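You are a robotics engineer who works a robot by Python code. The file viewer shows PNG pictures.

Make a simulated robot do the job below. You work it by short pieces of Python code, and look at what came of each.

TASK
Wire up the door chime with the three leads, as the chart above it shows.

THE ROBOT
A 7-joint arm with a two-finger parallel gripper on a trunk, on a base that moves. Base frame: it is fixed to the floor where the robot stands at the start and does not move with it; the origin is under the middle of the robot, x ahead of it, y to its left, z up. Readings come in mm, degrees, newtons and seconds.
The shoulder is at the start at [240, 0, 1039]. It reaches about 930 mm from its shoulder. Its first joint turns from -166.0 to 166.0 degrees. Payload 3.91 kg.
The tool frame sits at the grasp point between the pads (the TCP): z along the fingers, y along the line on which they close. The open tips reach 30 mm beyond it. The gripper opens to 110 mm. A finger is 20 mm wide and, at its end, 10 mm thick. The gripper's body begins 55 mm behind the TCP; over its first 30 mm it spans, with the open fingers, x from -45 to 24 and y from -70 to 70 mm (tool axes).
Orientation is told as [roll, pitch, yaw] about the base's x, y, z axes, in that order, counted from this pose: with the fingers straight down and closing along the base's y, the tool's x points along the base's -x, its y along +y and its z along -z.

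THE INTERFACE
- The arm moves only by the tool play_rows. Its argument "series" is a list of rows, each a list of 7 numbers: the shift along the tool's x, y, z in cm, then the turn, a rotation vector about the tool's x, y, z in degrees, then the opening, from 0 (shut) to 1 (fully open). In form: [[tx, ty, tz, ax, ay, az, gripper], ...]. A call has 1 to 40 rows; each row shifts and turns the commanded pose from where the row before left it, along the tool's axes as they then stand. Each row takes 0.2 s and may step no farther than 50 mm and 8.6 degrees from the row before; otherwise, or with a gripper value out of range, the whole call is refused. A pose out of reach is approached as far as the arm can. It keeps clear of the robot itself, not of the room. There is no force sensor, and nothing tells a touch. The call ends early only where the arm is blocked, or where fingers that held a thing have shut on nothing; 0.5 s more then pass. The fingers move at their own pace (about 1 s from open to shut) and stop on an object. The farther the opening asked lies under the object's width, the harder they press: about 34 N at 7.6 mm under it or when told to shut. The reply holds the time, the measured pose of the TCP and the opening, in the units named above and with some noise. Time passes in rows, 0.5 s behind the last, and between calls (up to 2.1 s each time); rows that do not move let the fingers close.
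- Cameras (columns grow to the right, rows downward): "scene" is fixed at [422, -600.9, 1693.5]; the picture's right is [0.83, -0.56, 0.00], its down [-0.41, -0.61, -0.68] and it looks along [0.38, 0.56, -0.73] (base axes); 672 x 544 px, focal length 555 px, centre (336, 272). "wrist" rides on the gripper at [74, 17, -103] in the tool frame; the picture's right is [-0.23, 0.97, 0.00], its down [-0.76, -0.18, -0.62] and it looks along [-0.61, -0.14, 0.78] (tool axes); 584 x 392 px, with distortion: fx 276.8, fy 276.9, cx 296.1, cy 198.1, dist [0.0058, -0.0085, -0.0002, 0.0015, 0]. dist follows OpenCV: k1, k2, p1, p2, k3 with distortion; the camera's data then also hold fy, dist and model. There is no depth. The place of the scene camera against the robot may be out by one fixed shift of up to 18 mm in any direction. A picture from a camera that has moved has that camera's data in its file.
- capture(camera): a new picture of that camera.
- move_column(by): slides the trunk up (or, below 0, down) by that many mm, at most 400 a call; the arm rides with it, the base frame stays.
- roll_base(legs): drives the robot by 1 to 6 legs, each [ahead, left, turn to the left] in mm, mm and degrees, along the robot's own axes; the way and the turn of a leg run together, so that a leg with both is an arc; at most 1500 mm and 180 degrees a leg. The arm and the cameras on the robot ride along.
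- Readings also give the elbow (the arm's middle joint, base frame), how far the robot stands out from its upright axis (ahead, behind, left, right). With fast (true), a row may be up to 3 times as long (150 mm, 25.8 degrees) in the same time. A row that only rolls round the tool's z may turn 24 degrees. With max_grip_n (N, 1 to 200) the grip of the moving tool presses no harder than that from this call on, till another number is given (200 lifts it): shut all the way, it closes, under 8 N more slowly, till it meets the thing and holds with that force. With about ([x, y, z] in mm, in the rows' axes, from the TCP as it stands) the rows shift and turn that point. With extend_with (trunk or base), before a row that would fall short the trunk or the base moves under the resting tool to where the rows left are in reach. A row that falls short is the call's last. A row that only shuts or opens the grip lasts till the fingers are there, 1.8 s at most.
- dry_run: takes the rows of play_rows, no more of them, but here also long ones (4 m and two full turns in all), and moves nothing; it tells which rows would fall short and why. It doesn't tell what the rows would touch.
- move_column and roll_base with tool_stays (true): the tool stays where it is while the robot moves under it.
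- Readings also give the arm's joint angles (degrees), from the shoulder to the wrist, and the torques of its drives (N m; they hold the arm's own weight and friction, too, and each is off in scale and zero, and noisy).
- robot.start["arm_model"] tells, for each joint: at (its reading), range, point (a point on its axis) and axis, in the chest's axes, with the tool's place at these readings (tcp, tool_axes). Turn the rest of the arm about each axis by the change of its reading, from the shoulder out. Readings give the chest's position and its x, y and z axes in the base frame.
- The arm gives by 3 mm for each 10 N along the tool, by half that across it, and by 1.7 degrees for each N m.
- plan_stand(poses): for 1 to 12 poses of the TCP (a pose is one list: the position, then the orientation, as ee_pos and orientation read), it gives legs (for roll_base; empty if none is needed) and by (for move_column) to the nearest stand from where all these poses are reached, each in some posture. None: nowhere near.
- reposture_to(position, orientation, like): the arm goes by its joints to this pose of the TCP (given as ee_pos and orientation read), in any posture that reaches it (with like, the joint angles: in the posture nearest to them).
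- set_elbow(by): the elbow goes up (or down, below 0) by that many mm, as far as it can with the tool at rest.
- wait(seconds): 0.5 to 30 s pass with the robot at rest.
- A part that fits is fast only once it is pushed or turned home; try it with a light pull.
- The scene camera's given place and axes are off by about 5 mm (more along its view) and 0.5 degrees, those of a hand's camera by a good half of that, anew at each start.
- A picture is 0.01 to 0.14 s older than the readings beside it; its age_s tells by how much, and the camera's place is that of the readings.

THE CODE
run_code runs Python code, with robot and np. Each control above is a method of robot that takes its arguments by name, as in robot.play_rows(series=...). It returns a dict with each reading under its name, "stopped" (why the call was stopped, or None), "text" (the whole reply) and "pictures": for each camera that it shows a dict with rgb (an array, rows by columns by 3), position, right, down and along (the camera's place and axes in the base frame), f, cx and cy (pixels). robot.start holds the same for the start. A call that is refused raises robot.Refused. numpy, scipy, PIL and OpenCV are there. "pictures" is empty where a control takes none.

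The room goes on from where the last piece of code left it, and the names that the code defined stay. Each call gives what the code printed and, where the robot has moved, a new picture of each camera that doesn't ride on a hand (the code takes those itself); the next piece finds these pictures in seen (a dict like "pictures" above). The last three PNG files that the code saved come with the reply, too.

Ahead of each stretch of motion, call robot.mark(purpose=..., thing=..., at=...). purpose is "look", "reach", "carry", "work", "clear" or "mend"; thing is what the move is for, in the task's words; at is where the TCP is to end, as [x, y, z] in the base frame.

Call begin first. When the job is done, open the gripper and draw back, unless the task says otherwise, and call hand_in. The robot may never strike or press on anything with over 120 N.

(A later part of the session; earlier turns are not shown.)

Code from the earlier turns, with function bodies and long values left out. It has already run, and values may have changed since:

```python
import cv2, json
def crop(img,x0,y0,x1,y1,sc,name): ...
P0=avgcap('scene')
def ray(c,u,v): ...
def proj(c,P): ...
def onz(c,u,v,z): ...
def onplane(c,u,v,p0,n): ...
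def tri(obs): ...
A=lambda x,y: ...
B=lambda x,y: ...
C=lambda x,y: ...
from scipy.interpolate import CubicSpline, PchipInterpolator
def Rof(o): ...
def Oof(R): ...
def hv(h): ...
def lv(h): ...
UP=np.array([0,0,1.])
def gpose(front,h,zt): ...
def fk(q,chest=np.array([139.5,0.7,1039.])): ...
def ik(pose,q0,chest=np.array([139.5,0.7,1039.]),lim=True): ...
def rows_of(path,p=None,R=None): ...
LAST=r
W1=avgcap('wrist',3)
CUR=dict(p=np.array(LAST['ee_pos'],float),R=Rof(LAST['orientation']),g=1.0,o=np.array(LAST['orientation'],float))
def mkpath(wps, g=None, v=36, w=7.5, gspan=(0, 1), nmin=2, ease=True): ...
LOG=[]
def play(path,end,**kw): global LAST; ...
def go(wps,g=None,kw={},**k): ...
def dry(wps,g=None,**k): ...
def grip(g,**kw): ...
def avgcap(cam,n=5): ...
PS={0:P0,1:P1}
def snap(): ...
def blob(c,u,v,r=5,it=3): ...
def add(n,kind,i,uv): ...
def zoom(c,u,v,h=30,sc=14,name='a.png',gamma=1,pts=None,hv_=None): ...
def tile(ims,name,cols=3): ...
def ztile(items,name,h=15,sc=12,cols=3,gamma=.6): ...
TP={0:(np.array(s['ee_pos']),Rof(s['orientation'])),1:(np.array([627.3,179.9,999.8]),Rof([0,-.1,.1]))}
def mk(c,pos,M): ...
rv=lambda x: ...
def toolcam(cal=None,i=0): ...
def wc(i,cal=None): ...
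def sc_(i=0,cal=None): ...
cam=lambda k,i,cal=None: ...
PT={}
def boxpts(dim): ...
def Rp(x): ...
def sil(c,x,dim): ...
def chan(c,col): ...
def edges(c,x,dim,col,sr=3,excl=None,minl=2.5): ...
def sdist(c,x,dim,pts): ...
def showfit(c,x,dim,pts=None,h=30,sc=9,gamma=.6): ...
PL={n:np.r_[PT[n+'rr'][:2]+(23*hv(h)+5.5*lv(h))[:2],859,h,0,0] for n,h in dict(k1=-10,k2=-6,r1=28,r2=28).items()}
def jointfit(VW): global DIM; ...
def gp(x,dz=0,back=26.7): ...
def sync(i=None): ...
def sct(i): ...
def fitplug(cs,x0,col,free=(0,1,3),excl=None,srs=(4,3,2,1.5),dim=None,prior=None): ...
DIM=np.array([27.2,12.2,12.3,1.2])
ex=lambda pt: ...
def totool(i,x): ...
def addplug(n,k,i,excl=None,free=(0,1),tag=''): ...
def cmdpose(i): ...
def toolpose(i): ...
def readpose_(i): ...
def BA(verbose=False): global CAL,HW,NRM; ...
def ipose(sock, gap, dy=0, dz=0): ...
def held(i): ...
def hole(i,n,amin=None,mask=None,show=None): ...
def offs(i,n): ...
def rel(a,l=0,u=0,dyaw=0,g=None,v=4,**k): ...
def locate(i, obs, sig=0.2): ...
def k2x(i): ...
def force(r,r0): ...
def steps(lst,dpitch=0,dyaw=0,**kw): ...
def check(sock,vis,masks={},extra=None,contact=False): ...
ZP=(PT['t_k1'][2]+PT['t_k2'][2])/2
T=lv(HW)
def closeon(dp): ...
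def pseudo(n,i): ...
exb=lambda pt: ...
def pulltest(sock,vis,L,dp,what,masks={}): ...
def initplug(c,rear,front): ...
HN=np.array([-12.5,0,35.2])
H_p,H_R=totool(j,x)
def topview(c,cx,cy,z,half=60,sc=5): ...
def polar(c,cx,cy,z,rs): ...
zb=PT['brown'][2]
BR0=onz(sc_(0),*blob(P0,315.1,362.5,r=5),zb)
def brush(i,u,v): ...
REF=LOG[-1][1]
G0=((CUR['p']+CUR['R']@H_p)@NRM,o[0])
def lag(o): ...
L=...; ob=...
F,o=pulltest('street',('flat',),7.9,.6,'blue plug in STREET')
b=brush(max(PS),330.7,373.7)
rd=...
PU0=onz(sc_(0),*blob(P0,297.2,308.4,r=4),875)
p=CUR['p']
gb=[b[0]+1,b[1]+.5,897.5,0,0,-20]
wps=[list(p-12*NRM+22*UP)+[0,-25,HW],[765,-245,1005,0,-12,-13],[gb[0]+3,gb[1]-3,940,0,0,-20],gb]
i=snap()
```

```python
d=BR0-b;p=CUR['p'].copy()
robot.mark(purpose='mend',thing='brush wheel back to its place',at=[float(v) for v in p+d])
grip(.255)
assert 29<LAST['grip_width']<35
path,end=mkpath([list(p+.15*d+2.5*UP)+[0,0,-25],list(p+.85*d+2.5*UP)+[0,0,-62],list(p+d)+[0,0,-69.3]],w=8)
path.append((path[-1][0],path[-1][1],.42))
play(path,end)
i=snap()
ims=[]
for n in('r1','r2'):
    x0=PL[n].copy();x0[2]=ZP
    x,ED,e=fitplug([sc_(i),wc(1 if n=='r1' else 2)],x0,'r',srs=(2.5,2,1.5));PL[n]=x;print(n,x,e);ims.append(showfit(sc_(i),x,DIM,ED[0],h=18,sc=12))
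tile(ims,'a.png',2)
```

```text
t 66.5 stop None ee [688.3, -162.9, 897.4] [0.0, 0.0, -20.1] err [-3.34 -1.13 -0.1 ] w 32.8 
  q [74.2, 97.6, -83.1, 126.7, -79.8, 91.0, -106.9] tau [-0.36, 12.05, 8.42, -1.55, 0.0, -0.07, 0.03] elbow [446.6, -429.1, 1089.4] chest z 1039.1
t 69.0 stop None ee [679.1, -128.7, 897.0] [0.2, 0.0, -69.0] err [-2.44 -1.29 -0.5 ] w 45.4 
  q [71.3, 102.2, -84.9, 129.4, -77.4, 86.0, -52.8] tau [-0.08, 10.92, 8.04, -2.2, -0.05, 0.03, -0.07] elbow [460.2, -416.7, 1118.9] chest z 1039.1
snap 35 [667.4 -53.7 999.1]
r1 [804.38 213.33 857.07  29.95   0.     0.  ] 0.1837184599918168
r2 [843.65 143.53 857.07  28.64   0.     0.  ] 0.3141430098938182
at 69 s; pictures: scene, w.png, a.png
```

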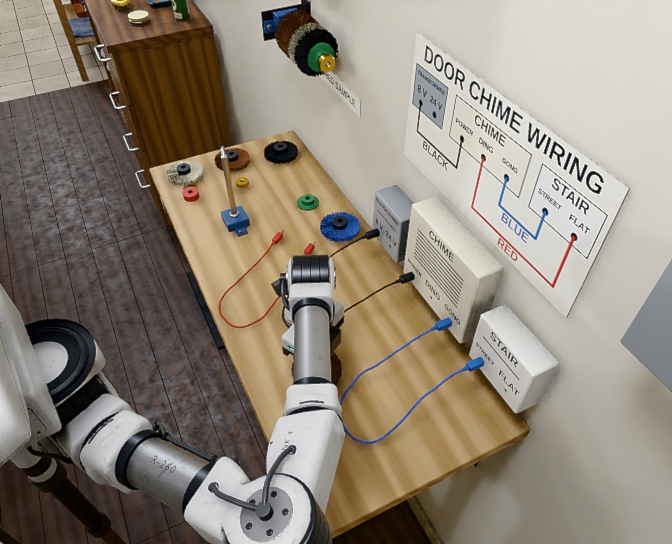

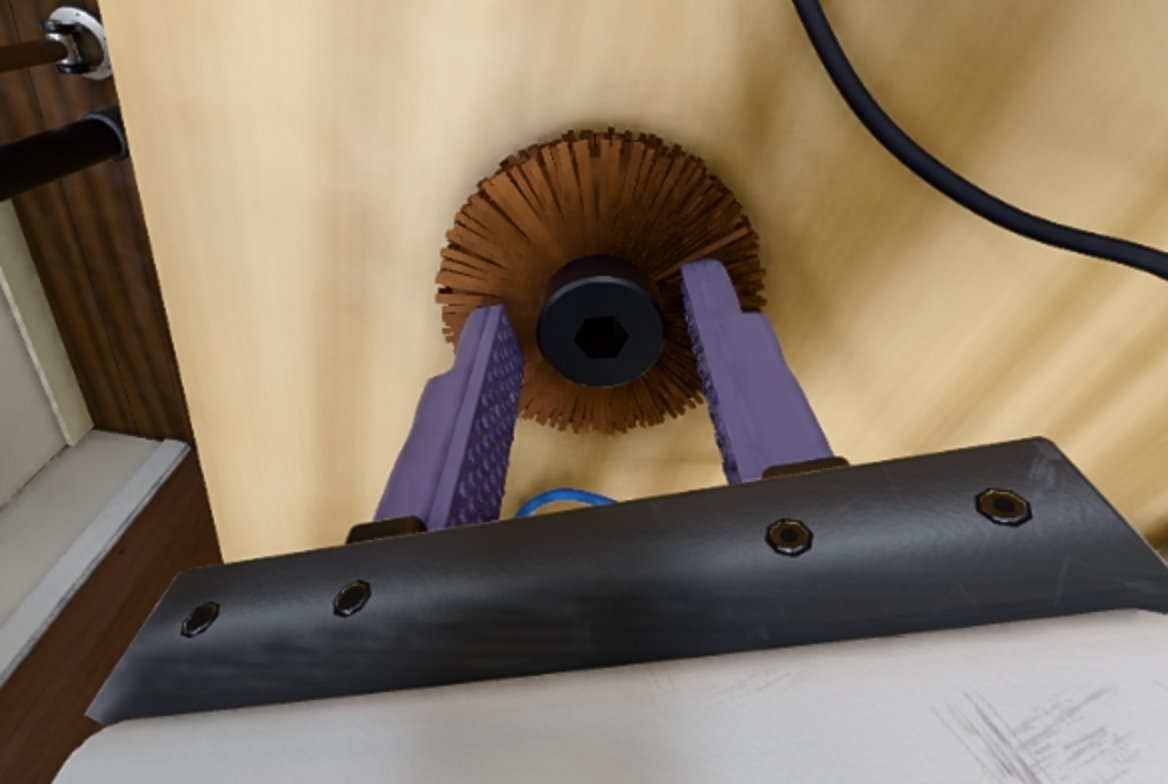

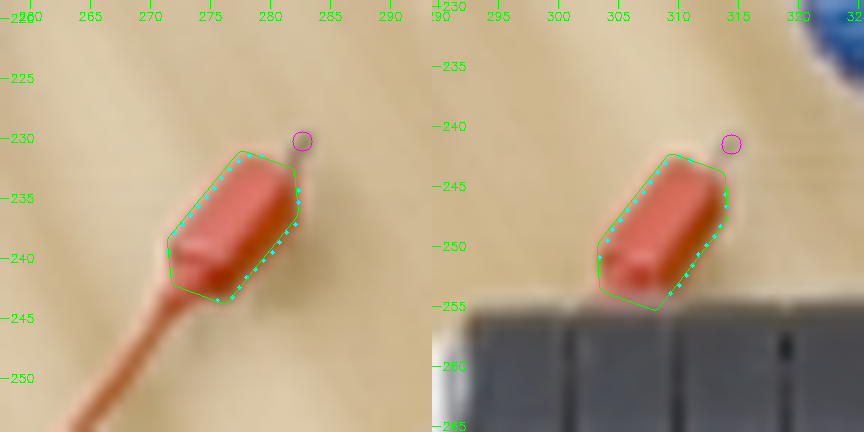

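```python
import time
p=CUR['p'];BI=np.array([1.2,.8,0,0,0,0])
g2=np.array(gp(PL['r2'],1.0))+BI
wps=[list(p+25*UP)+[0,0,-67],[735,0,985,0,-14,-15],np.array(gp(PL['r2'],45,38))+BI+[0,0,0,0,0,-2],g2]
robot.mark(purpose='reach',thing='first plug of the red lead',at=[float(v) for v in g2[:3]])
go(wps,g=.29,gspan=(.3,.7),v=32,w=8.2)
i=snap();TP[i]=toolpose(i)
PT['c_r1']=PL['r1'][:3]-Rp(PL['r1'])[:,0]*DIM[0]/2
x,ED,e=fitplug([wc(i)],PL['r2'],'r',srs=(6,4,3,2,1.5));hp=totool(i,x)[0];print(x,hp)
tile([showfit(wc(i),x,DIM,ED[0],h=35,sc=8),showfit(wc(i),PL['r1'],DIM,h=35,sc=8)],'a.png',2)
dp=CUR['R']@(hp-HN);print(dp)
b=brush(i,315.1,362.5)
```

```text
t 72.8 stop None ee [818.7, 130.0, 885.1] [0.1, -25.1, 28.7] err [-2.72 -1.53  0.13] w 30.9 
  q [32.4, 96.8, -89.9, 110.8, -103.4, 71.8, -126.8] tau [-0.58, 14.04, 9.41, -0.97, -0.4, -0.26, -0.02] elbow [635.8, -256.3, 1082.6] chest z 1038.2
snap 36 [714.2  93.2 946.6]
[844.89 144.04 857.07  27.9    0.     0.  ] [-13.53  -0.27  37.39]
[ 1.76  0.66 -1.55]
brush [ 666.63 -142.9   876.45] shift [-13.91 -14.99   0.  ] 20.449885251762232
turn [-164 -165 -163 -166 -167  105] [0.3  0.3  0.27 0.26 0.21 0.19]
at 73 s; pictures: scene, w.png, a.png, c.png
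```

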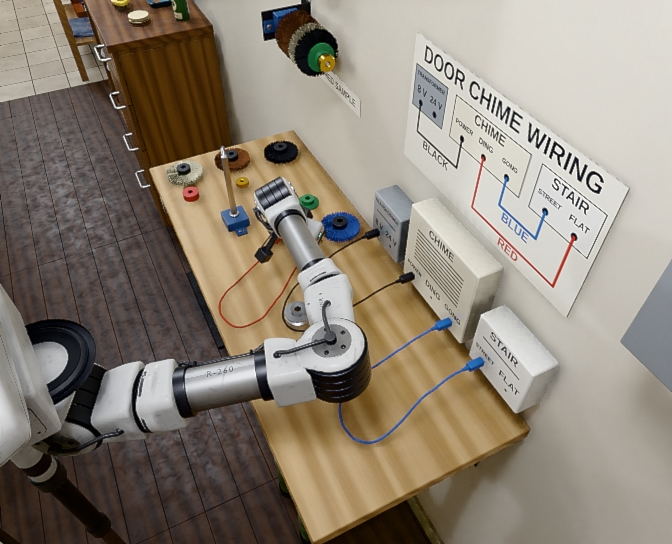

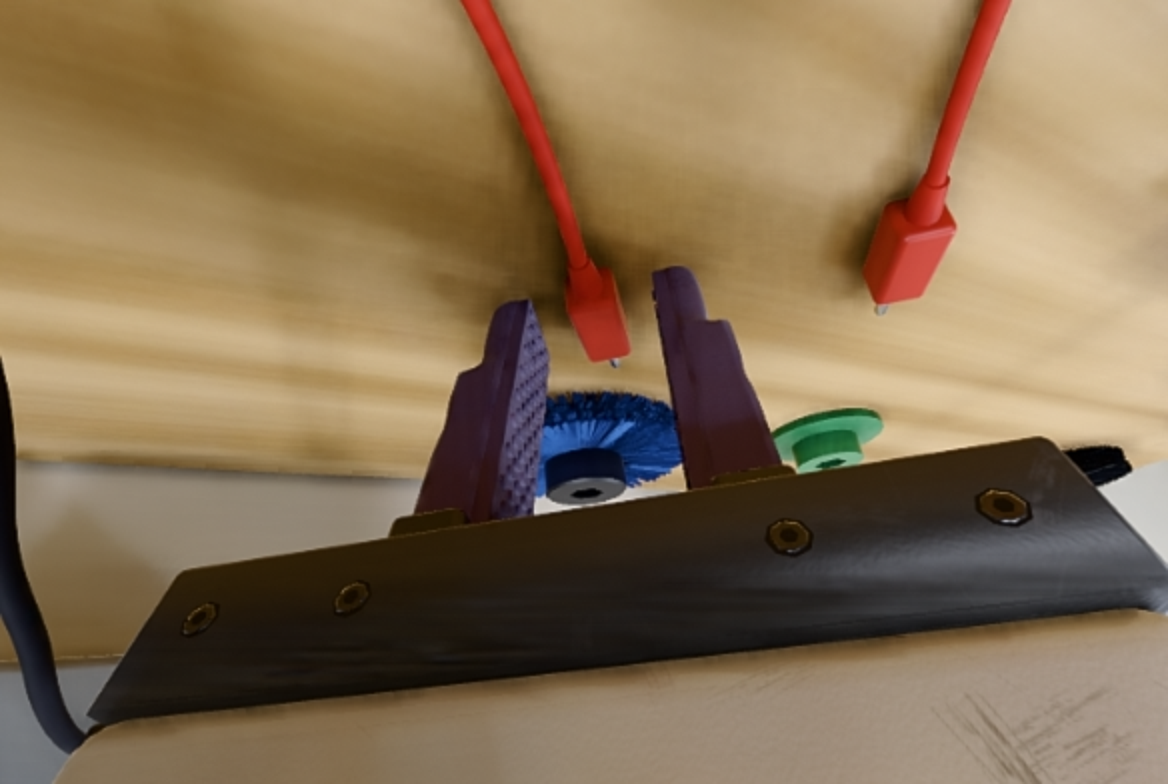

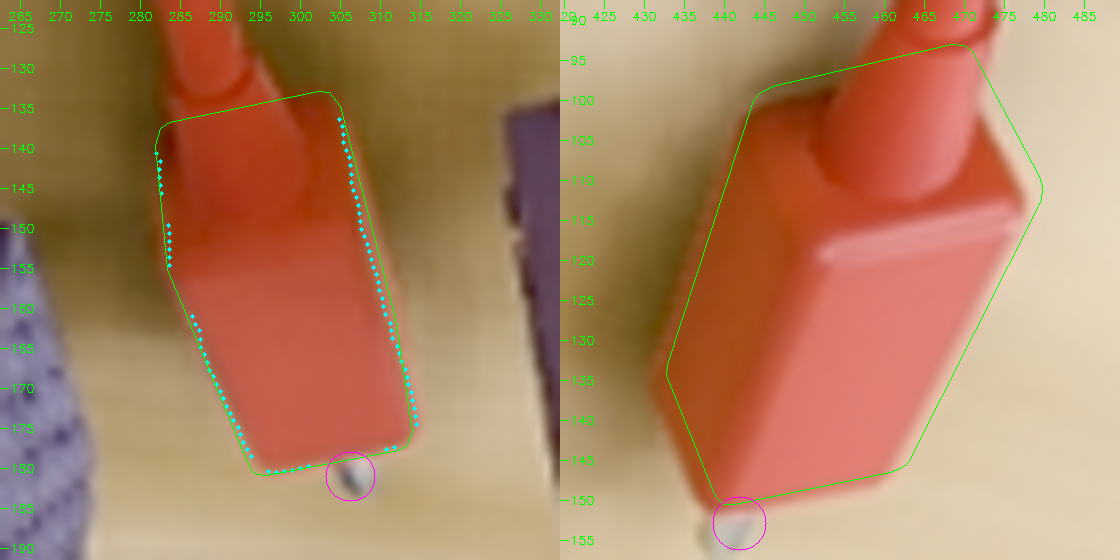

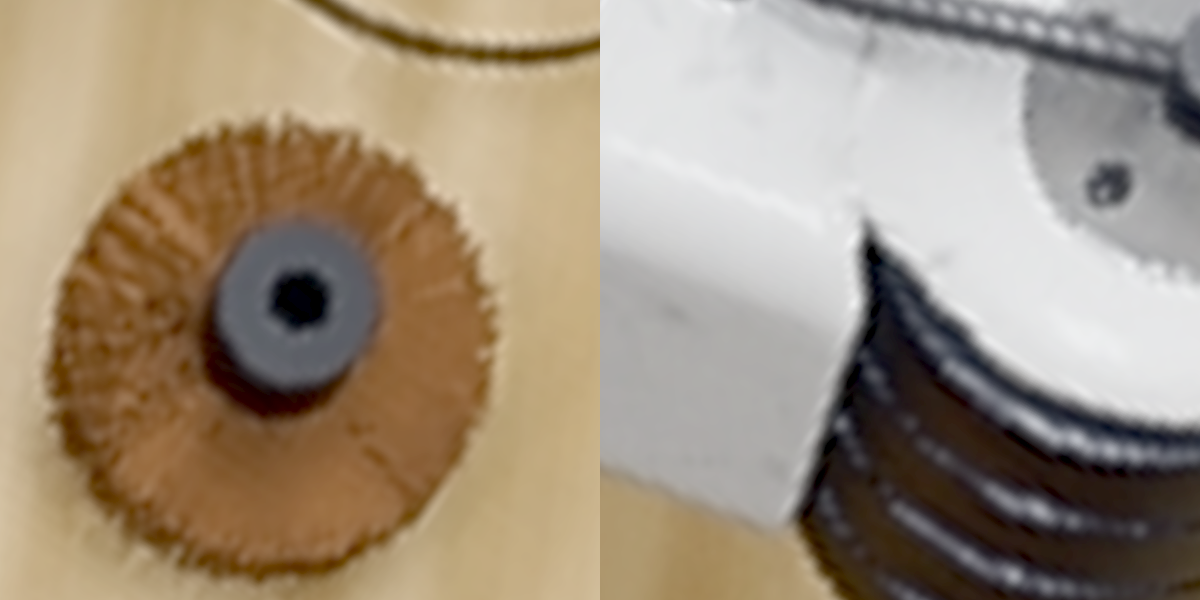

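```python
closeon(np.array([.8,.3,-.7]))
j=snap();TP[j]=toolpose(j)
locate(j,{'c_r1':pseudo('r1',j)},sig=.8)
exr=lambda pt:not(pt[1]>175 and pt[0]<306)
x0=PL['r2'].copy();x0[3]=Oof(TP[j][1])[2]
x,ED,e=fitplug([wc(j)],x0,'r',free=(0,1),excl=exr,srs=(3,2,1.5));H_p,H_R=totool(j,x);print(x,e,H_p)
assert 11<LAST['grip_width']<13 and np.linalg.norm(H_p-HN)<2.5
H_p[1]=-.05
tgt=np.array(ipose('ding',14+4))+[.7,.5,-.3,0,0,0];p=CUR['p']
wps=[[p[0]-10,p[1]-12,p[2]+75,0,-25,24],[800,30,1090,0,-25,5],[812,-110,1065,0,-25,-6],list(tgt[:3]-14*NRM+3*T+14*UP)+[0,-25,HW],tgt]
robot.mark(purpose='carry',thing='red lead plug to the DING socket',at=[float(v) for v in ipose('ding',0)[:3]])
go(wps,w=8,v=28)
i,o,ob=check('ding',('v24','flat'))
crop(PS[i]['rgb'],200,190,480,450,4,'b.png')
```

```text
t 73.5 stop None ee [818.7, 129.7, 885.2] [0.1, -25.1, 28.7] err [-3.52 -2.13  0.93] w 11.7 
  q [32.4, 96.8, -90.0, 110.6, -103.4, 71.7, -126.9] tau [0.28, 14.71, 9.91, -0.94, -0.38, -0.22, -0.01] elbow [635.0, -257.2, 1079.5] chest z 1038.2
snap 37 [714.6  93.  945.2]
d [-0.06 -0.04 -0.11 -0.   -0.    0.  ] res [-0.02 -0.08]
[844.12 143.52 857.07  28.7    0.     0.  ] 0.08448135890110528 [-12.71  -0.13  36.16]
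t 78.0 stop None ee [854.2, -163.3, 976.2] [0.0, -25.3, -7.4] err [-1.19 -1.19 -1.02] w 11.7 
  q [62.6, 98.3, -77.6, 109.3, -98.7, 84.4, -124.6] tau [-0.29, 14.04, 9.33, -1.45, -0.54, -0.3, 0.07] elbow [508.7, -394.8, 1101.5] chest z 1039.2
snap 38 [ 748.7 -131.4 1037.4]
v24 38 [557.84 139.37] r 3.16 n 36 off -0.56 0.2
flat 38 [ 34.14 237.99] r 2.3 n 36 off -0.75 0.3
d [ 0.11  0.48 -0.26  0.03 -0.    0.03] res [ 0.01 -0.    0.02 -0.01]
socket minus tip (ahead,left,up) [ 3.43 -0.43  0.91] plug angles [-7.43 -0.06 -0.04] HW -7.598478057225267
at 78 s; pictures: scene, w.png, a.png, b.png
```

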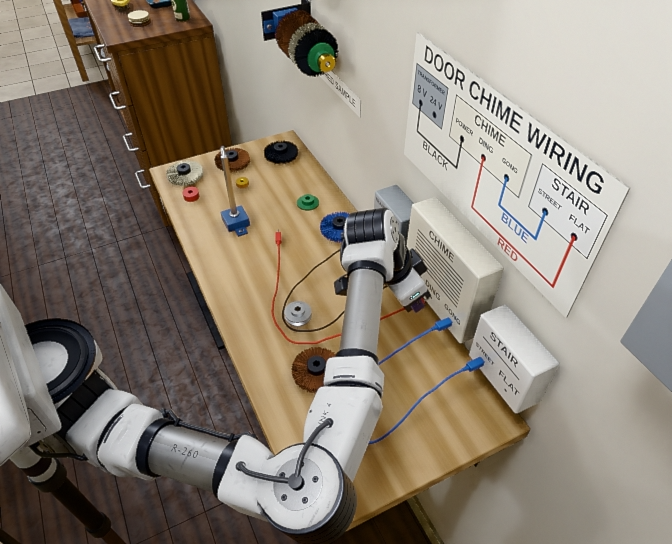

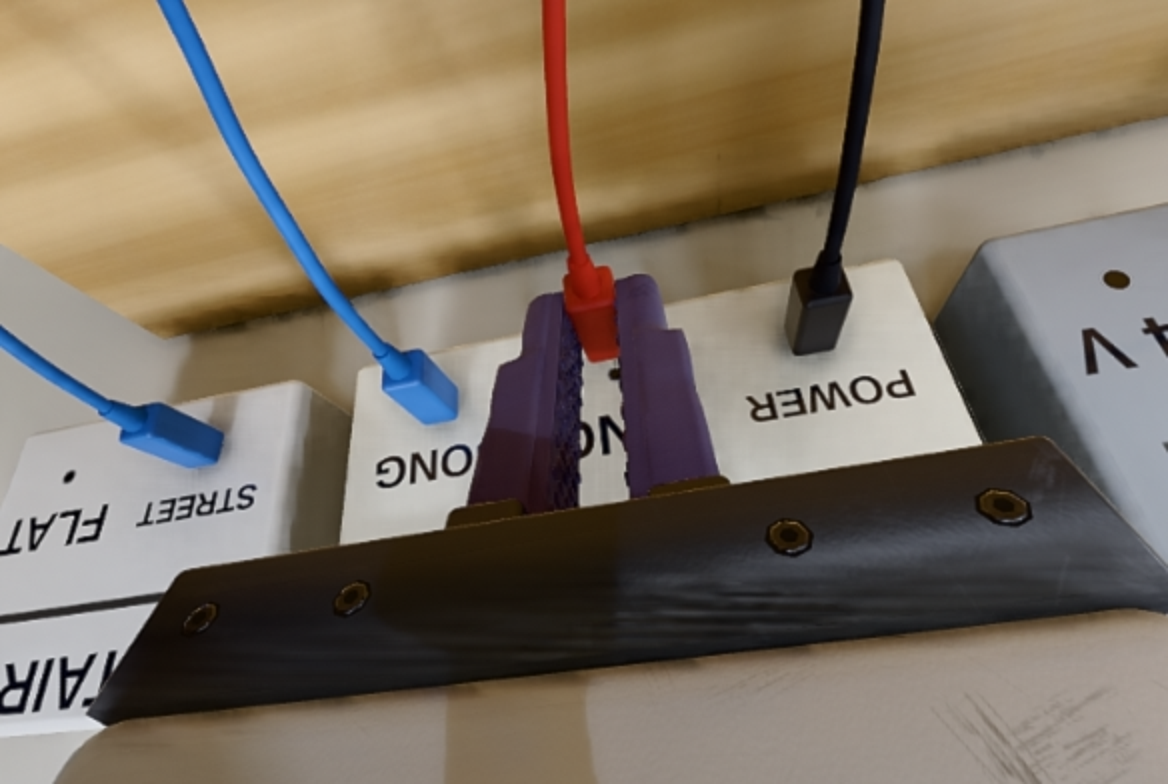

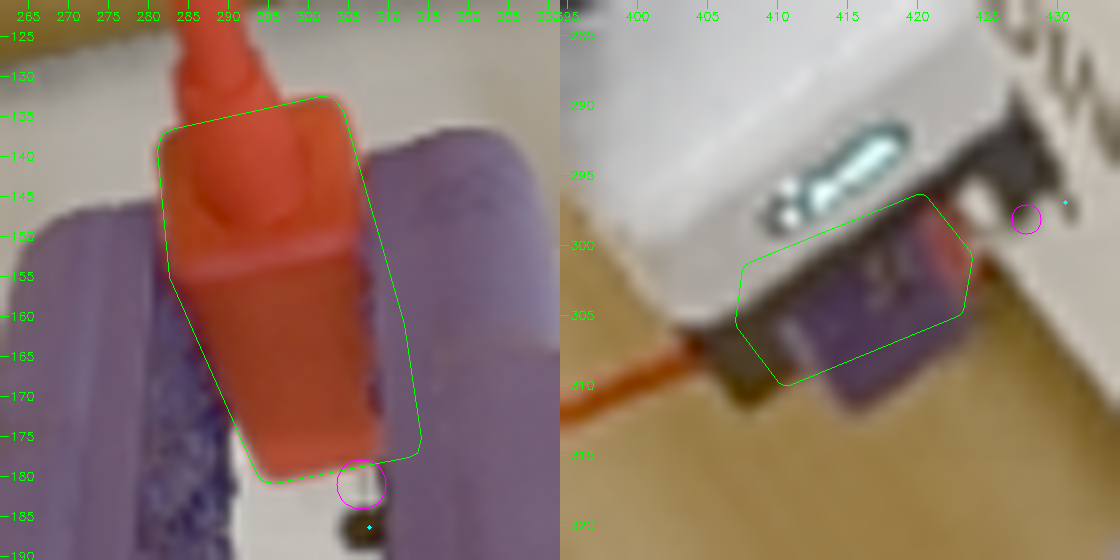

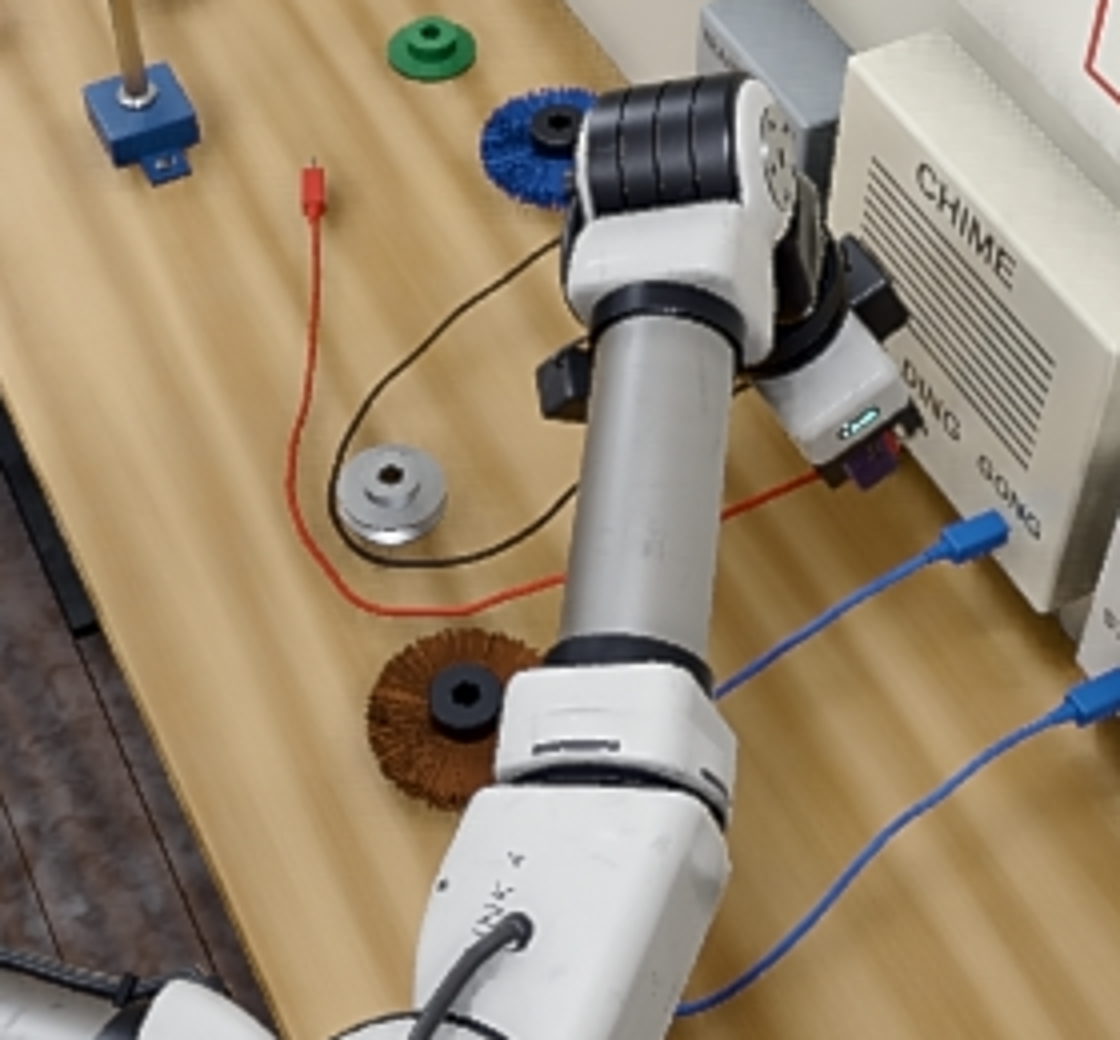

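```python
for n in ob: add(n,'w',38,ob[n])
REF=LOG[-1][1];G0=((CUR['p']+CUR['R']@H_p)@NRM,o[0])
robot.mark(purpose='work',thing='push red lead plug into the DING socket',at=[float(v) for v in ipose('ding',0)[:3]])
steps([(1.4,-.6,.75),(1.3,0,0),(1.3,0,0),(1.7,0,0),(2.2,0,0)])
F=force(LAST,REF)
i,o,ob=check('ding',('v24','flat'),contact=True);L=lag(o)
if o[0]<-2.2 and F[0]<6:
    d=14+o[0]+6.5-L
    steps([(d*k,0,0) for k in(.12,.18,.2,.2,.18,.12)],dpitch=-.6)
    force(LAST,REF)
    i,o,ob=check('ding',('v24','flat'),{'v24':lambda q:q[0]<581},contact=True);L=lag(o);print('equiv gap',14+o[0]+o[2]/.65)
```

```text
t 79.4 stop None ee [861.0, -163.9, 977.2] [-0.1, -24.9, -7.6] err [-2.14 -0.15 -0.77] w 11.7 
  q [61.9, 98.5, -77.7, 107.9, -98.5, 84.5, -125.2] tau [-1.86, 14.41, 9.6, -1.62, -0.28, -0.6, -0.02] elbow [510.7, -391.5, 1099.6] chest z 1039.2
force by hand (ahead,left,up) [ 0.11  1.72 -0.  ]
snap 39 [ 754.8 -132.3 1038.1]
v24 39 [565.36 130.5 ] r 3.15 n 36 off -0.94 -0.84
flat 39 [ 27.5  233.91] r 2.32 n 36 off -1.34 -0.56
d [ 0.25  0.91  0.64  0.06 -0.02  0.03] res [ 0.03  0.02  0.01 -0.01]
socket minus tip (ahead,left,up) [-2.76  0.06 -0.13] plug angles [-7.6   0.14 -0.1 ] HW -7.598478057225267
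lag 1.71
t 80.9 stop None ee [871.5, -166.4, 978.2] [-0.1, -24.6, -7.4] err [-7.25 -0.57  0.51] w 11.7 
  q [60.5, 98.6, -78.3, 105.0, -98.3, 84.3, -126.8] tau [-2.88, 15.51, 11.77, -4.25, -2.53, -2.63, -0.18] elbow [516.2, -386.3, 1100.2] chest z 1039.7
force by hand (ahead,left,up) [12.92  3.19  2.27]
snap 40 [ 766.1 -133.6 1039.9]
v24 40 [579.51 116.87] r 3.03 n 20 off -0.24 -0.23
flat 40 [ 12.47 227.98] r 2.3 n 36 off -0.2 -0.09
d [ 0.01  0.21  0.18  0.02 -0.    0.  ] res [ 0.01  0.01  0.   -0.  ]
socket minus tip (ahead,left,up) [-13.33   0.98  -0.48] plug angles [-7.46  0.5  -0.12] HW -7.598478057225267
lag 7.17
equiv gap -0.06793610941528438
at 81 s; pictures: scene, w.png, a.png
```

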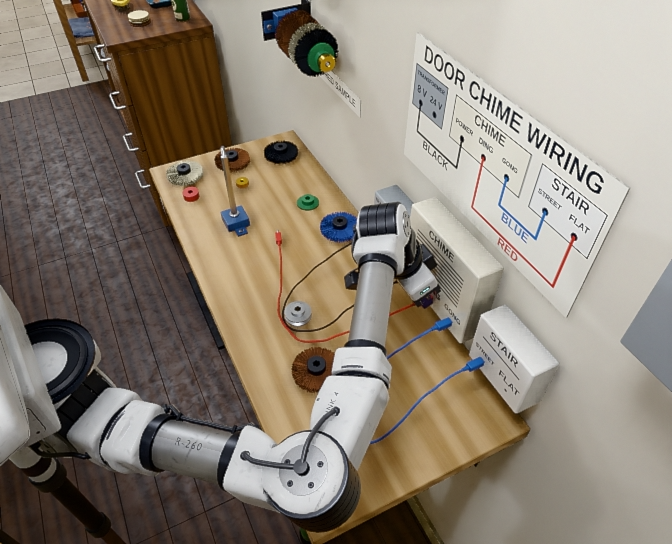

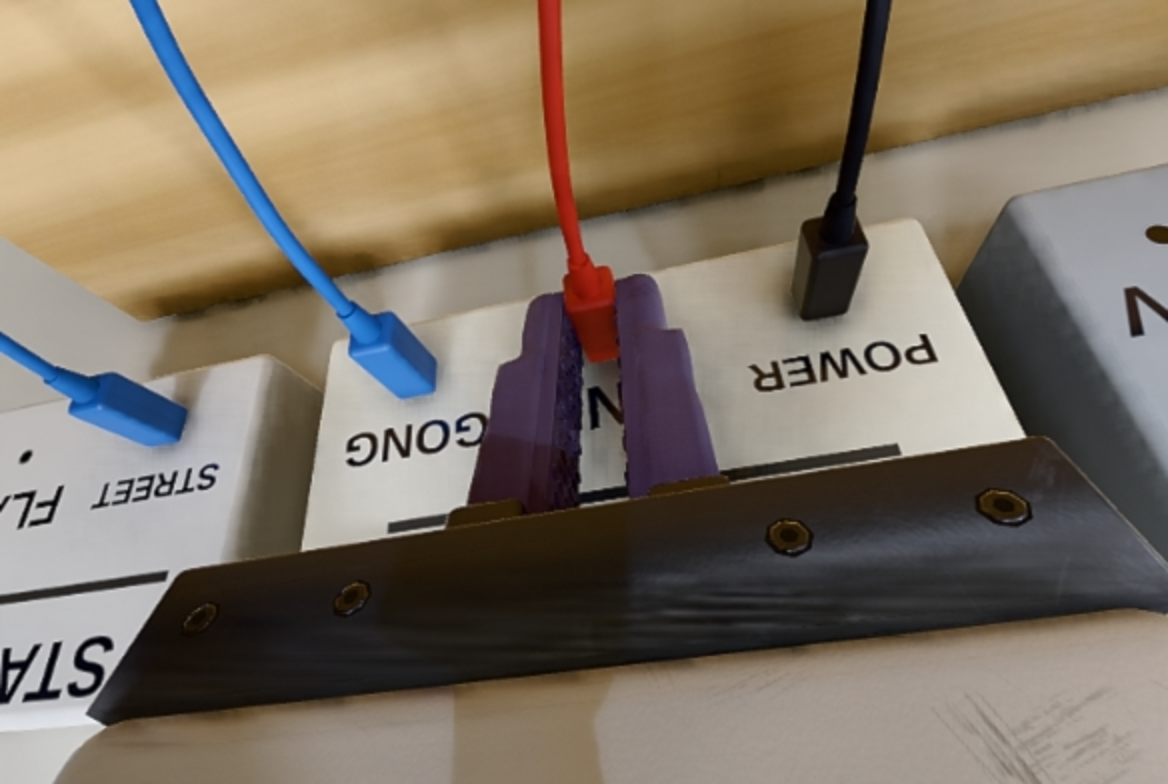

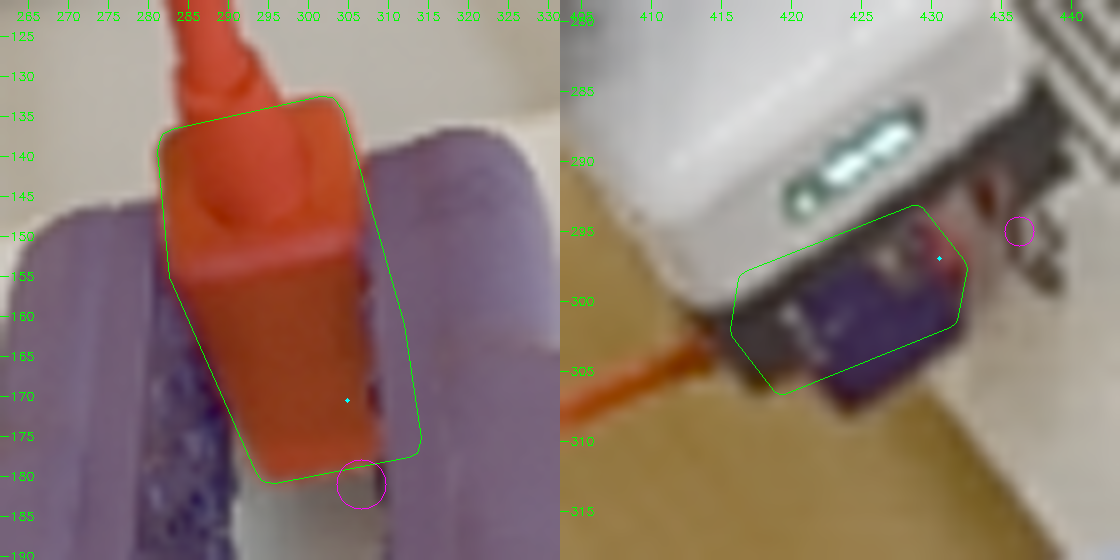

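```python
robot.mark(purpose='work',thing='press home and lightly pull the red plug in DING',at=[float(v) for v in ipose('ding',0)[:3]])
steps([(1.5,0,0),(0,0,0),(-4.5,0,0),(-4.0,0,0),(-1.2,0,0)],dpitch=.6)
force(LAST,REF)
i,o,ob=check('ding',('v24','flat'),{'v24':lambda q:q[0]<581},contact=True);L=lag(o);print('equiv gap',14+o[0]+o[2]/.65)
x0=initplug(sc_(i),(278.6,241),(278.3,232.5));x,ED,e=fitplug([sc_(i)],x0,'r',srs=(2.5,2,1.5));print(x0,x,e);PL['r1']=x
ims=[showfit(sc_(i),x,DIM,ED[0],h=18,sc=10)]
for n,col in(('power','k'),('gong','b'),('street','b')):
    x0=np.r_[PT[n],HW,0,0];x,ED,e=fitplug([wc(38),wc(i)]+([sc_(36)]),x0,col,free=(0,1,2,3,4,5),srs=(3,2,1.5));d=x[:3]-PT[n];print(n,np.array([d@NRM,d@T,d[2]]),x[3:],e);ims.append(showfit(wc(i),x,DIM,ED[1],h=36,sc=5))
tile(ims,'b.png',2)
brush(i,315.1,362.5)
sp=onz(sc_(i),233.6,213.8,890);print('spindle',sp,[onz(sc_(i),222.5,146.5,z) for z in(1050,1065,1080)])
```

```text
t 82.0 stop None ee [871.2, -166.3, 977.9] [-0.1, -25.1, -7.6] err [ 0.3  -1.51 -0.07] w 11.7 
  q [60.9, 98.6, -78.2, 105.8, -98.8, 84.0, -126.2] tau [-1.25, 14.58, 8.87, 0.3, 0.66, -0.15, -0.02] elbow [517.7, -389.3, 1098.7] chest z 1039.8
force by hand (ahead,left,up) [-4.72  2.18 -0.39]
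snap 41 [ 764.4 -133.4 1038.7]
v24 41 [578.9  116.15] r 3.11 n 21 off -0.45 -0.66
flat 41 [ 10.66 229.28] r 2.33 n 36 off -3.46 -0.07
d [ 1.25  1.13 -0.28  0.12 -0.02  0.05] res [ 0.01  0.02  0.04 -0.03]
socket minus tip (ahead,left,up) [-13.96   0.08  -0.19] plug angles [-7.59 -0.06  0.  ] HW -7.598478057225267
lag -1.66
equiv gap -0.2568921580940477
[800.17 212.8  857.07  61.49   0.     0.  ] [800.2  216.55 857.07  64.49   0.     0.  ] 0.1729739614267866
power [-0.54 -0.46  0.55] [-8.43 -1.36 -1.92] 0.17637152082824617
gong [0.16 0.19 0.16] [-6.84 -0.94  0.27] 0.18900673538524734
street [-0.05  0.18  0.19] [-6.97 -0.62 -1.51] 0.1956291069819057
brush [ 681.03 -129.5   876.45] shift [ 0.5 -1.6  0. ] 1.6713185789537512
turn [ 48  49  47   0 -21  -1] [0.26 0.25 0.24 0.23 0.22 0.21]
spindle [735.8  294.43 890.  ] [array([ 745.73,  315.39, 1050.  ]), array([ 737.88,  294.15, 1065.  ]), array([ 730.02,  272.9 , 1080.  ])]
at 82 s; pictures: scene, a.png, b.png, c.png
```

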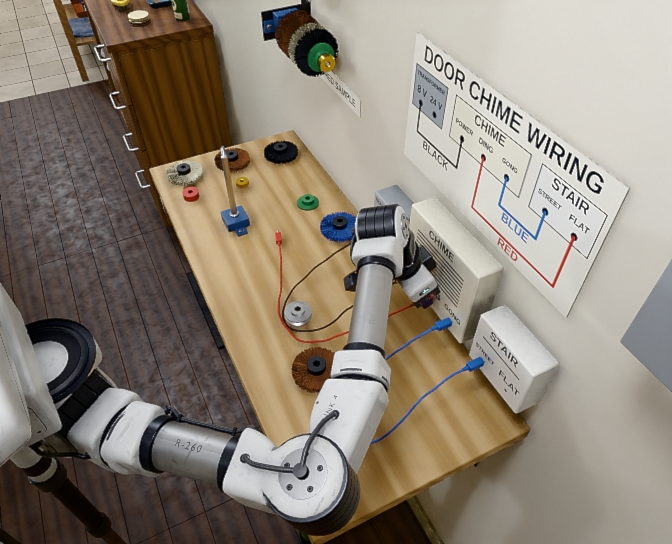

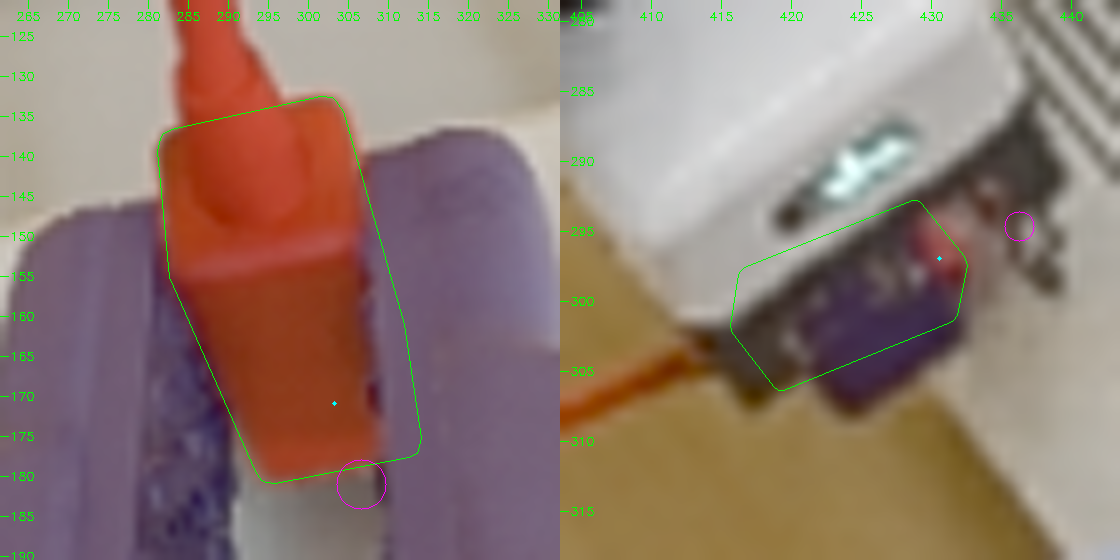

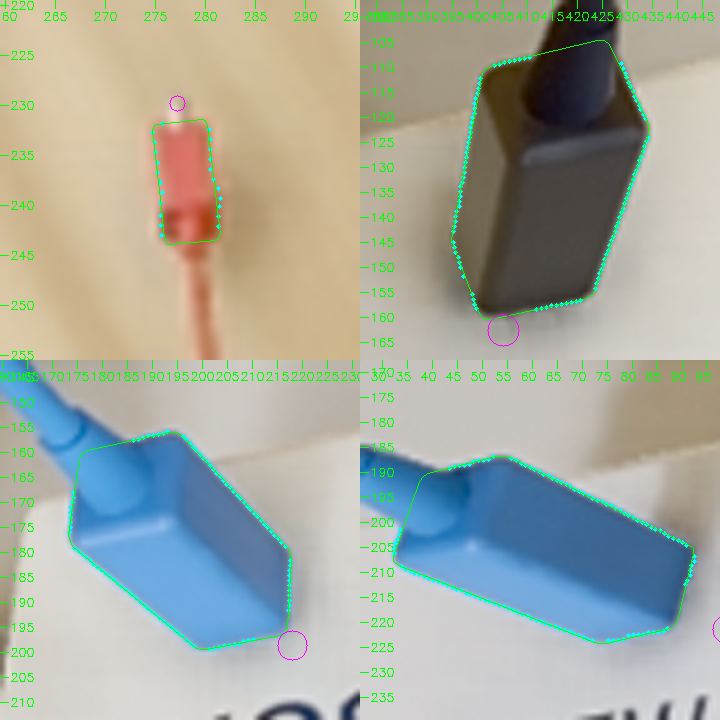

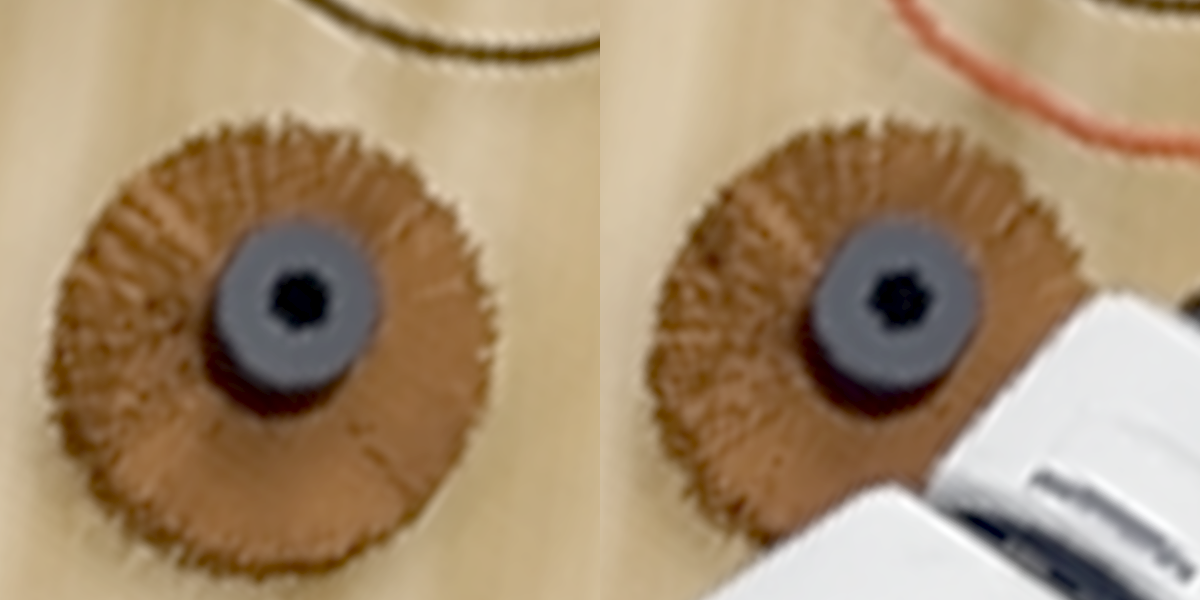

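```python
b34=onz(wc(34),299.3,166,zb);b35=onz(wc(35),300.3,168.6,zb);print(b34,b35)
zs=863.3
V=[(wc(1),BR0),(wc(26),BR0),(wc(27),BR0),(wc(19),BR0),(wc(34),b34),(wc(35),b35)]
tile([(255*(topview(c,*q[:2],zs,half=50,sc=4)/255.)**.6).astype(np.uint8) for c,q in V],'a.png',3)
tile([(255*(topview(c,*q[:2],zb,half=12,sc=12)/255.)**.5).astype(np.uint8) for c,q in [(wc(0),BR0),(wc(1),BR0),(sc_(0),BR0),(wc(34),b34),(wc(35),b35),(sc_(41),[681,-129.5])]],'b.png',3)
def pol(c,q):
    a=np.radians(np.arange(0,360,1/3));rs=np.arange(20,48,.3);P=np.stack([q[0]+rs[:,None]*np.cos(a),q[1]+rs[:,None]*np.sin(a),np.full((len(rs),len(a)),zs)],-1).reshape(-1,3);uv=proj(c,P).astype(np.float32)
    return cv2.remap(c['rgb'],uv[:,0].reshape(len(rs),-1),uv[:,1].reshape(len(rs),-1),cv2.INTER_CUBIC)
tile([(255*(pol(c,q)/255.)**.6).astype(np.uint8) for c,q in V],'c.png',1)
```

```text
[ 689.69 -161.84  876.45] [ 680.69 -129.01  876.45]
at 82 s; pictures: a.png, b.png, c.png
```

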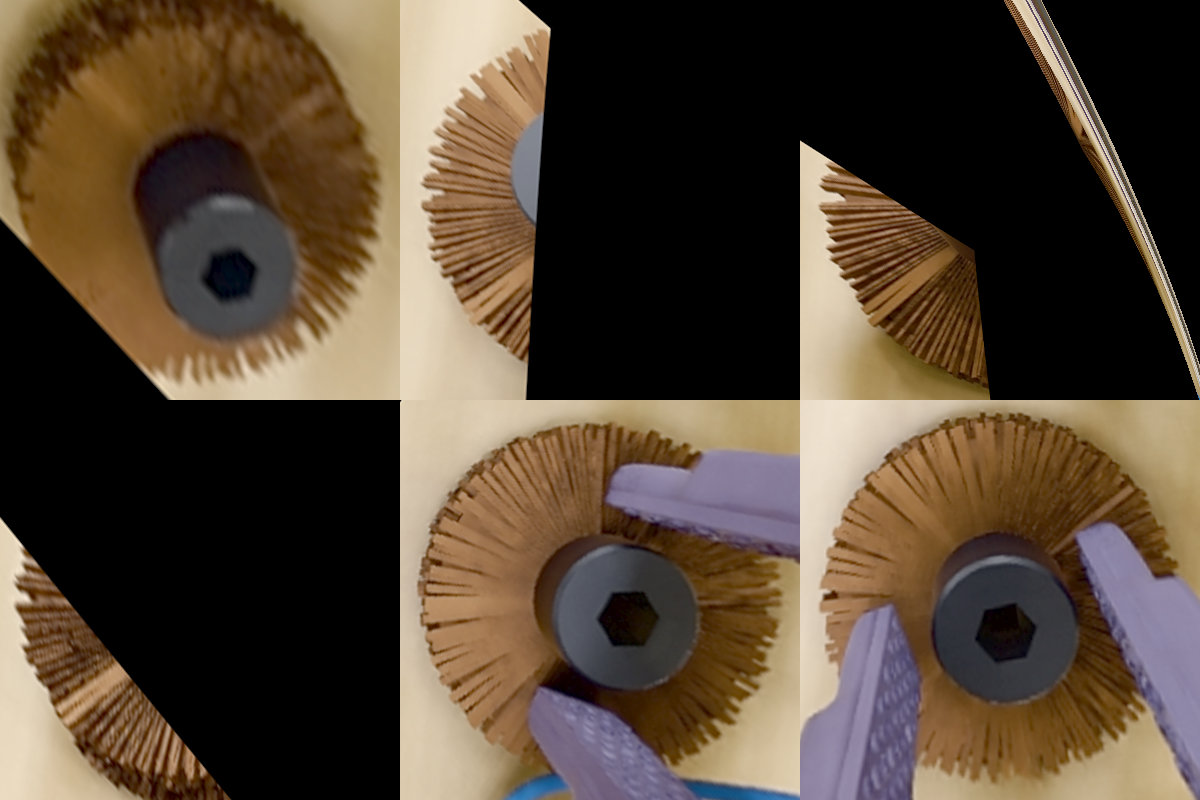

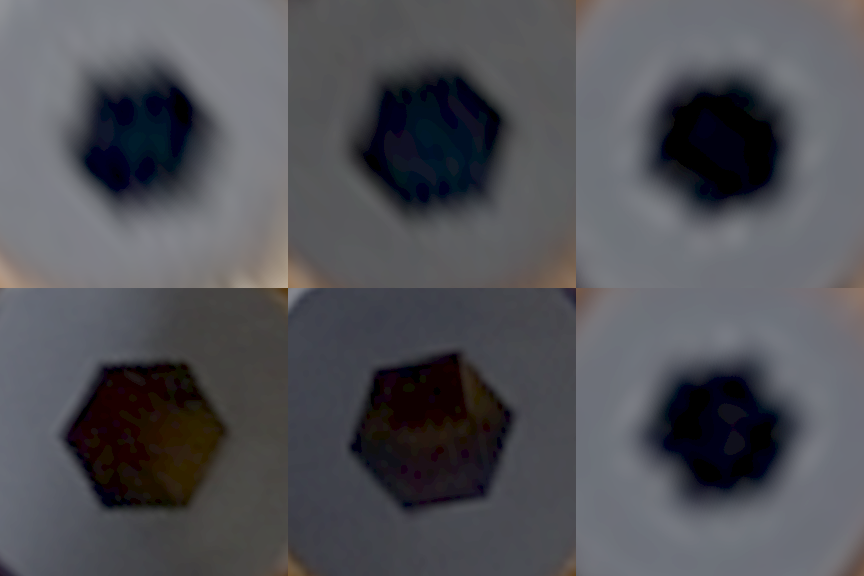

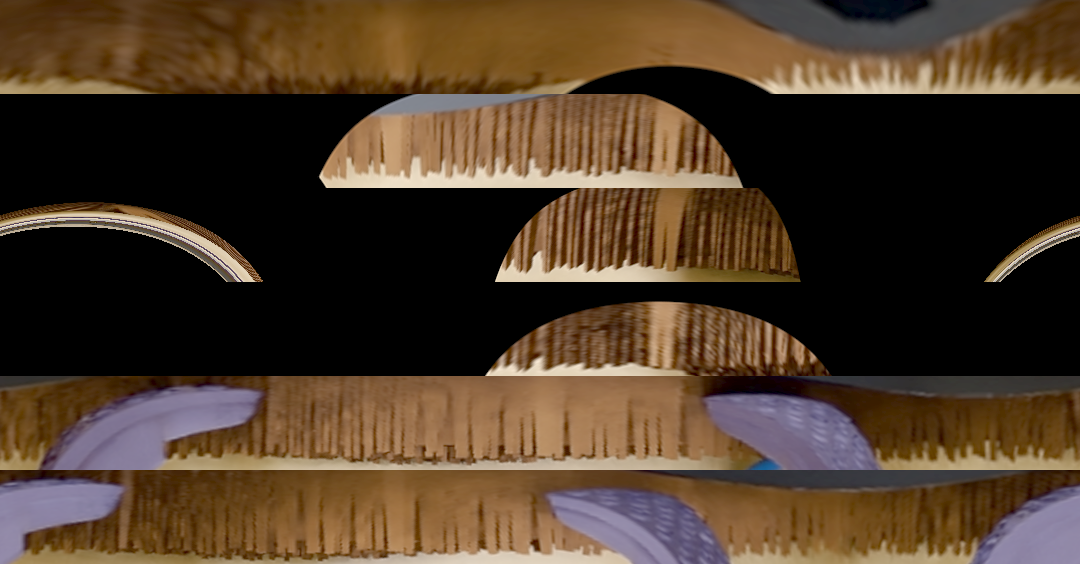

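```python
ZT=851.
OBST=[(718.5,-3.8,26,867),(718.5,-3.8,13,876),(681,-129,45,863.5),(681,-129,16.5,876.5)]
def resamp(P,n):
    d=np.r_[0,np.cumsum(np.linalg.norm(np.diff(P,axis=0),axis=1))];f=CubicSpline(d,P);Q=f(np.linspace(0,d[-1],800));d=np.r_[0,np.cumsum(np.linalg.norm(np.diff(Q,axis=0),axis=1))]
    return np.stack([np.interp(np.linspace(0,d[-1],n),d,Q[:,k]) for k in range(3)],1),d[-1]
def crs(a,b): return np.stack([a[:,1]*b[:,2]-a[:,2]*b[:,1],a[:,2]*b[:,0]-a[:,0]*b[:,2],a[:,0]*b[:,1]-a[:,1]*b[:,0]],1)
def rodsim(X,Ltot,endA,endB,Tt,lg=.085,gj=.7,th=0.,mu=.5,dt=5e-4):
    x=X.copy()/1000;n=len(x);l=Ltot/1000/(n-1);w=.15;m=w/9.81*l;EI=w*lg**3;v=np.zeros_like(x);hist=[];hit=np.zeros(len(OBST))
    ii,jj=np.triu_indices((n-1)*3,9)
    for st in range(int(Tt/dt)):
        t=st*dt;e=np.diff(x,axis=0);le=np.sqrt((e*e).sum(1))[:,None];u=e/le;F=np.zeros_like(x)
        f=200*(le-l)*u
        c=(u[:-1]*u[1:]).sum(1)[:,None];k=EI/l*4/(1+c)**2
        f[:-1]-=k*(u[1:]-c*u[:-1])/le[:-1];f[1:]-=k*(u[:-1]-c*u[1:])/le[1:]
        kb=2*crs(u[:-1],u[1:])/(1+c);G=np.zeros_like(e);G[:-1]+=kb/2/le[:-1];G[1:]+=kb/2/le[1:]
        f+=gj*EI/(Ltot/1000)*th*G
        f+=.03*np.diff(v,axis=0)*.3
        F[:-1]+=f;F[1:]-=f;F[:,2]-=w*l;F-=m*6*v
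        for o_,(ox,oy,r,zt_) in enumerate(OBST):
            d=x[:,:2]-[ox/1000,oy/1000];rr=np.hypot(*d.T);pr=(r+2)/1000-rr;pz=(zt_+2)/1000-x[:,2];ins=(pr>0)&(pz>0)
            if ins.any():
                side=ins&(pr<pz);top=ins&~side;ff=(100*pr[side]/rr[side])[:,None]*d[side];F[side,:2]+=ff;F[top,2]+=100*pz[top];hit[o_]+=np.linalg.norm(ff.sum(0))*dt
        if st%10==0:
            S=(x[:-1,None]+e[:,None]*np.array([1/6,.5,5/6])[None,:,None]).reshape(-1,3);dd=S[ii]-S[jj];cl=(dd*dd).sum(1)<.01**2;prs=set(zip(ii[cl]//3,jj[cl]//3))
        for a,b in prs:
            r=x[a]-x[b];A,Bb,Cc,D,E=e[a]@e[a],e[a]@e[b],e[b]@e[b],e[a]@r,e[b]@r;s1=min(1,max(0,(Bb*E-Cc*D)/(A*Cc-Bb*Bb+1e-16)));s2=min(1,max(0,(Bb*s1+E)/Cc));s1=min(1,max(0,(Bb*s2-D)/A))
            d=r+s1*e[a]-s2*e[b];dn=np.sqrt(d@d)
            if dn<.0045: ff=80*(.0045-dn)*d/dn;F[a]+=(1-s1)*ff;F[a+1]+=s1*ff;F[b]-=(1-s2)*ff;F[b+1]-=s2*ff
        v+=F/m*dt;zn=x[:,2]+v[:,2]*dt;pen=np.clip((ZT+2)/1000-zn,0,None)/dt;v[:,2]+=pen
        sp=np.hypot(v[:,0],v[:,1])+1e-12;v[:,:2]*=np.clip(1-mu*pen/sp,0,1)[:,None]
        for ends,(i0,i1) in((endA,(0,1)),(endB,(-1,-2))):
            p_,d_=ends(t);v[i0]=(p_/1000-x[i0])/max(dt,.02)
            if d_ is not None: v[i1]=(p_/1000+d_*l-x[i1])/max(dt,.02)
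        th+=(G*np.diff(v,axis=0)).sum()*dt;x=x+v*dt
        if st%1000==0: hist.append(x*1000)
    return x*1000,th,hist,hit
def endfun(start,wps,**k):
    sv=dict(CUR);CUR.update(p=np.array(start[:3],float),o=np.array(start[3:],float),R=Rof(start[3:]));path,_=mkpath(wps,**k);CUR.update(sv)
    path=[(np.array(start[:3]),Rof(start[3:]),0)]*2+path
    ax=np.array([-np.cos(np.radians(25)),0,np.sin(np.radians(25))])
    Pp=np.array([p+R@(HN-27*ax) for p,R,_ in path]);D=np.array([-R@ax for p,R,_ in path]);n=len(path)
    def f(t):
        s_=min(t/.2,n-1.0001);k=int(s_);a=s_-k;return Pp[k]*(1-a)+Pp[k+1]*a,D[k]*(1-a)+D[k+1]*a
    return f,n*.2+.6
def draw(c,curves,name=None):
    im=cv2.resize(c['rgb'][180:540,200:560],None,fx=1.6,fy=1.6)
    for X,col in curves: cv2.polylines(im,[((proj(c,X)-[200,180]+.5)*1.6).astype(np.int32)],False,col,1,cv2.LINE_AA)
    return im
rr=rd.copy();rr[0]=[780.6,199.7,857];rr[-1]=[820,130.5,857];rr[1:-1,2]=853
X0,LT=resamp(rr,27)
st=gp(PL['r2']);fB,Tt=endfun(st,wps,w=8,v=28)
t0=time.time();res={}
for lg in(.06,.08,.11):
    res[lg]=rodsim(X0,LT,lambda t:(np.array([786,194,857.]) if t>.3 else X0[0],None),fB,Tt,lg=lg);print(lg,res[lg][1],res[lg][3],time.time()-t0)
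tile([draw(sc_(38),[(h,(120,200,120)) for h in res[lg][2]]+[(res[lg][0],(0,255,255))]) for lg in res],'a.png',2)
```

```text
0.06 0.4654878748576653 [0.01 0.   0.   0.  ] 1.396071195602417
0.08 0.41045053000420134 [0. 0. 0. 0.] 2.6746058464050293
0.11 0.44765867275023913 [0. 0. 0. 0.] 4.0047783851623535
at 82 s; pictures: a.png
```

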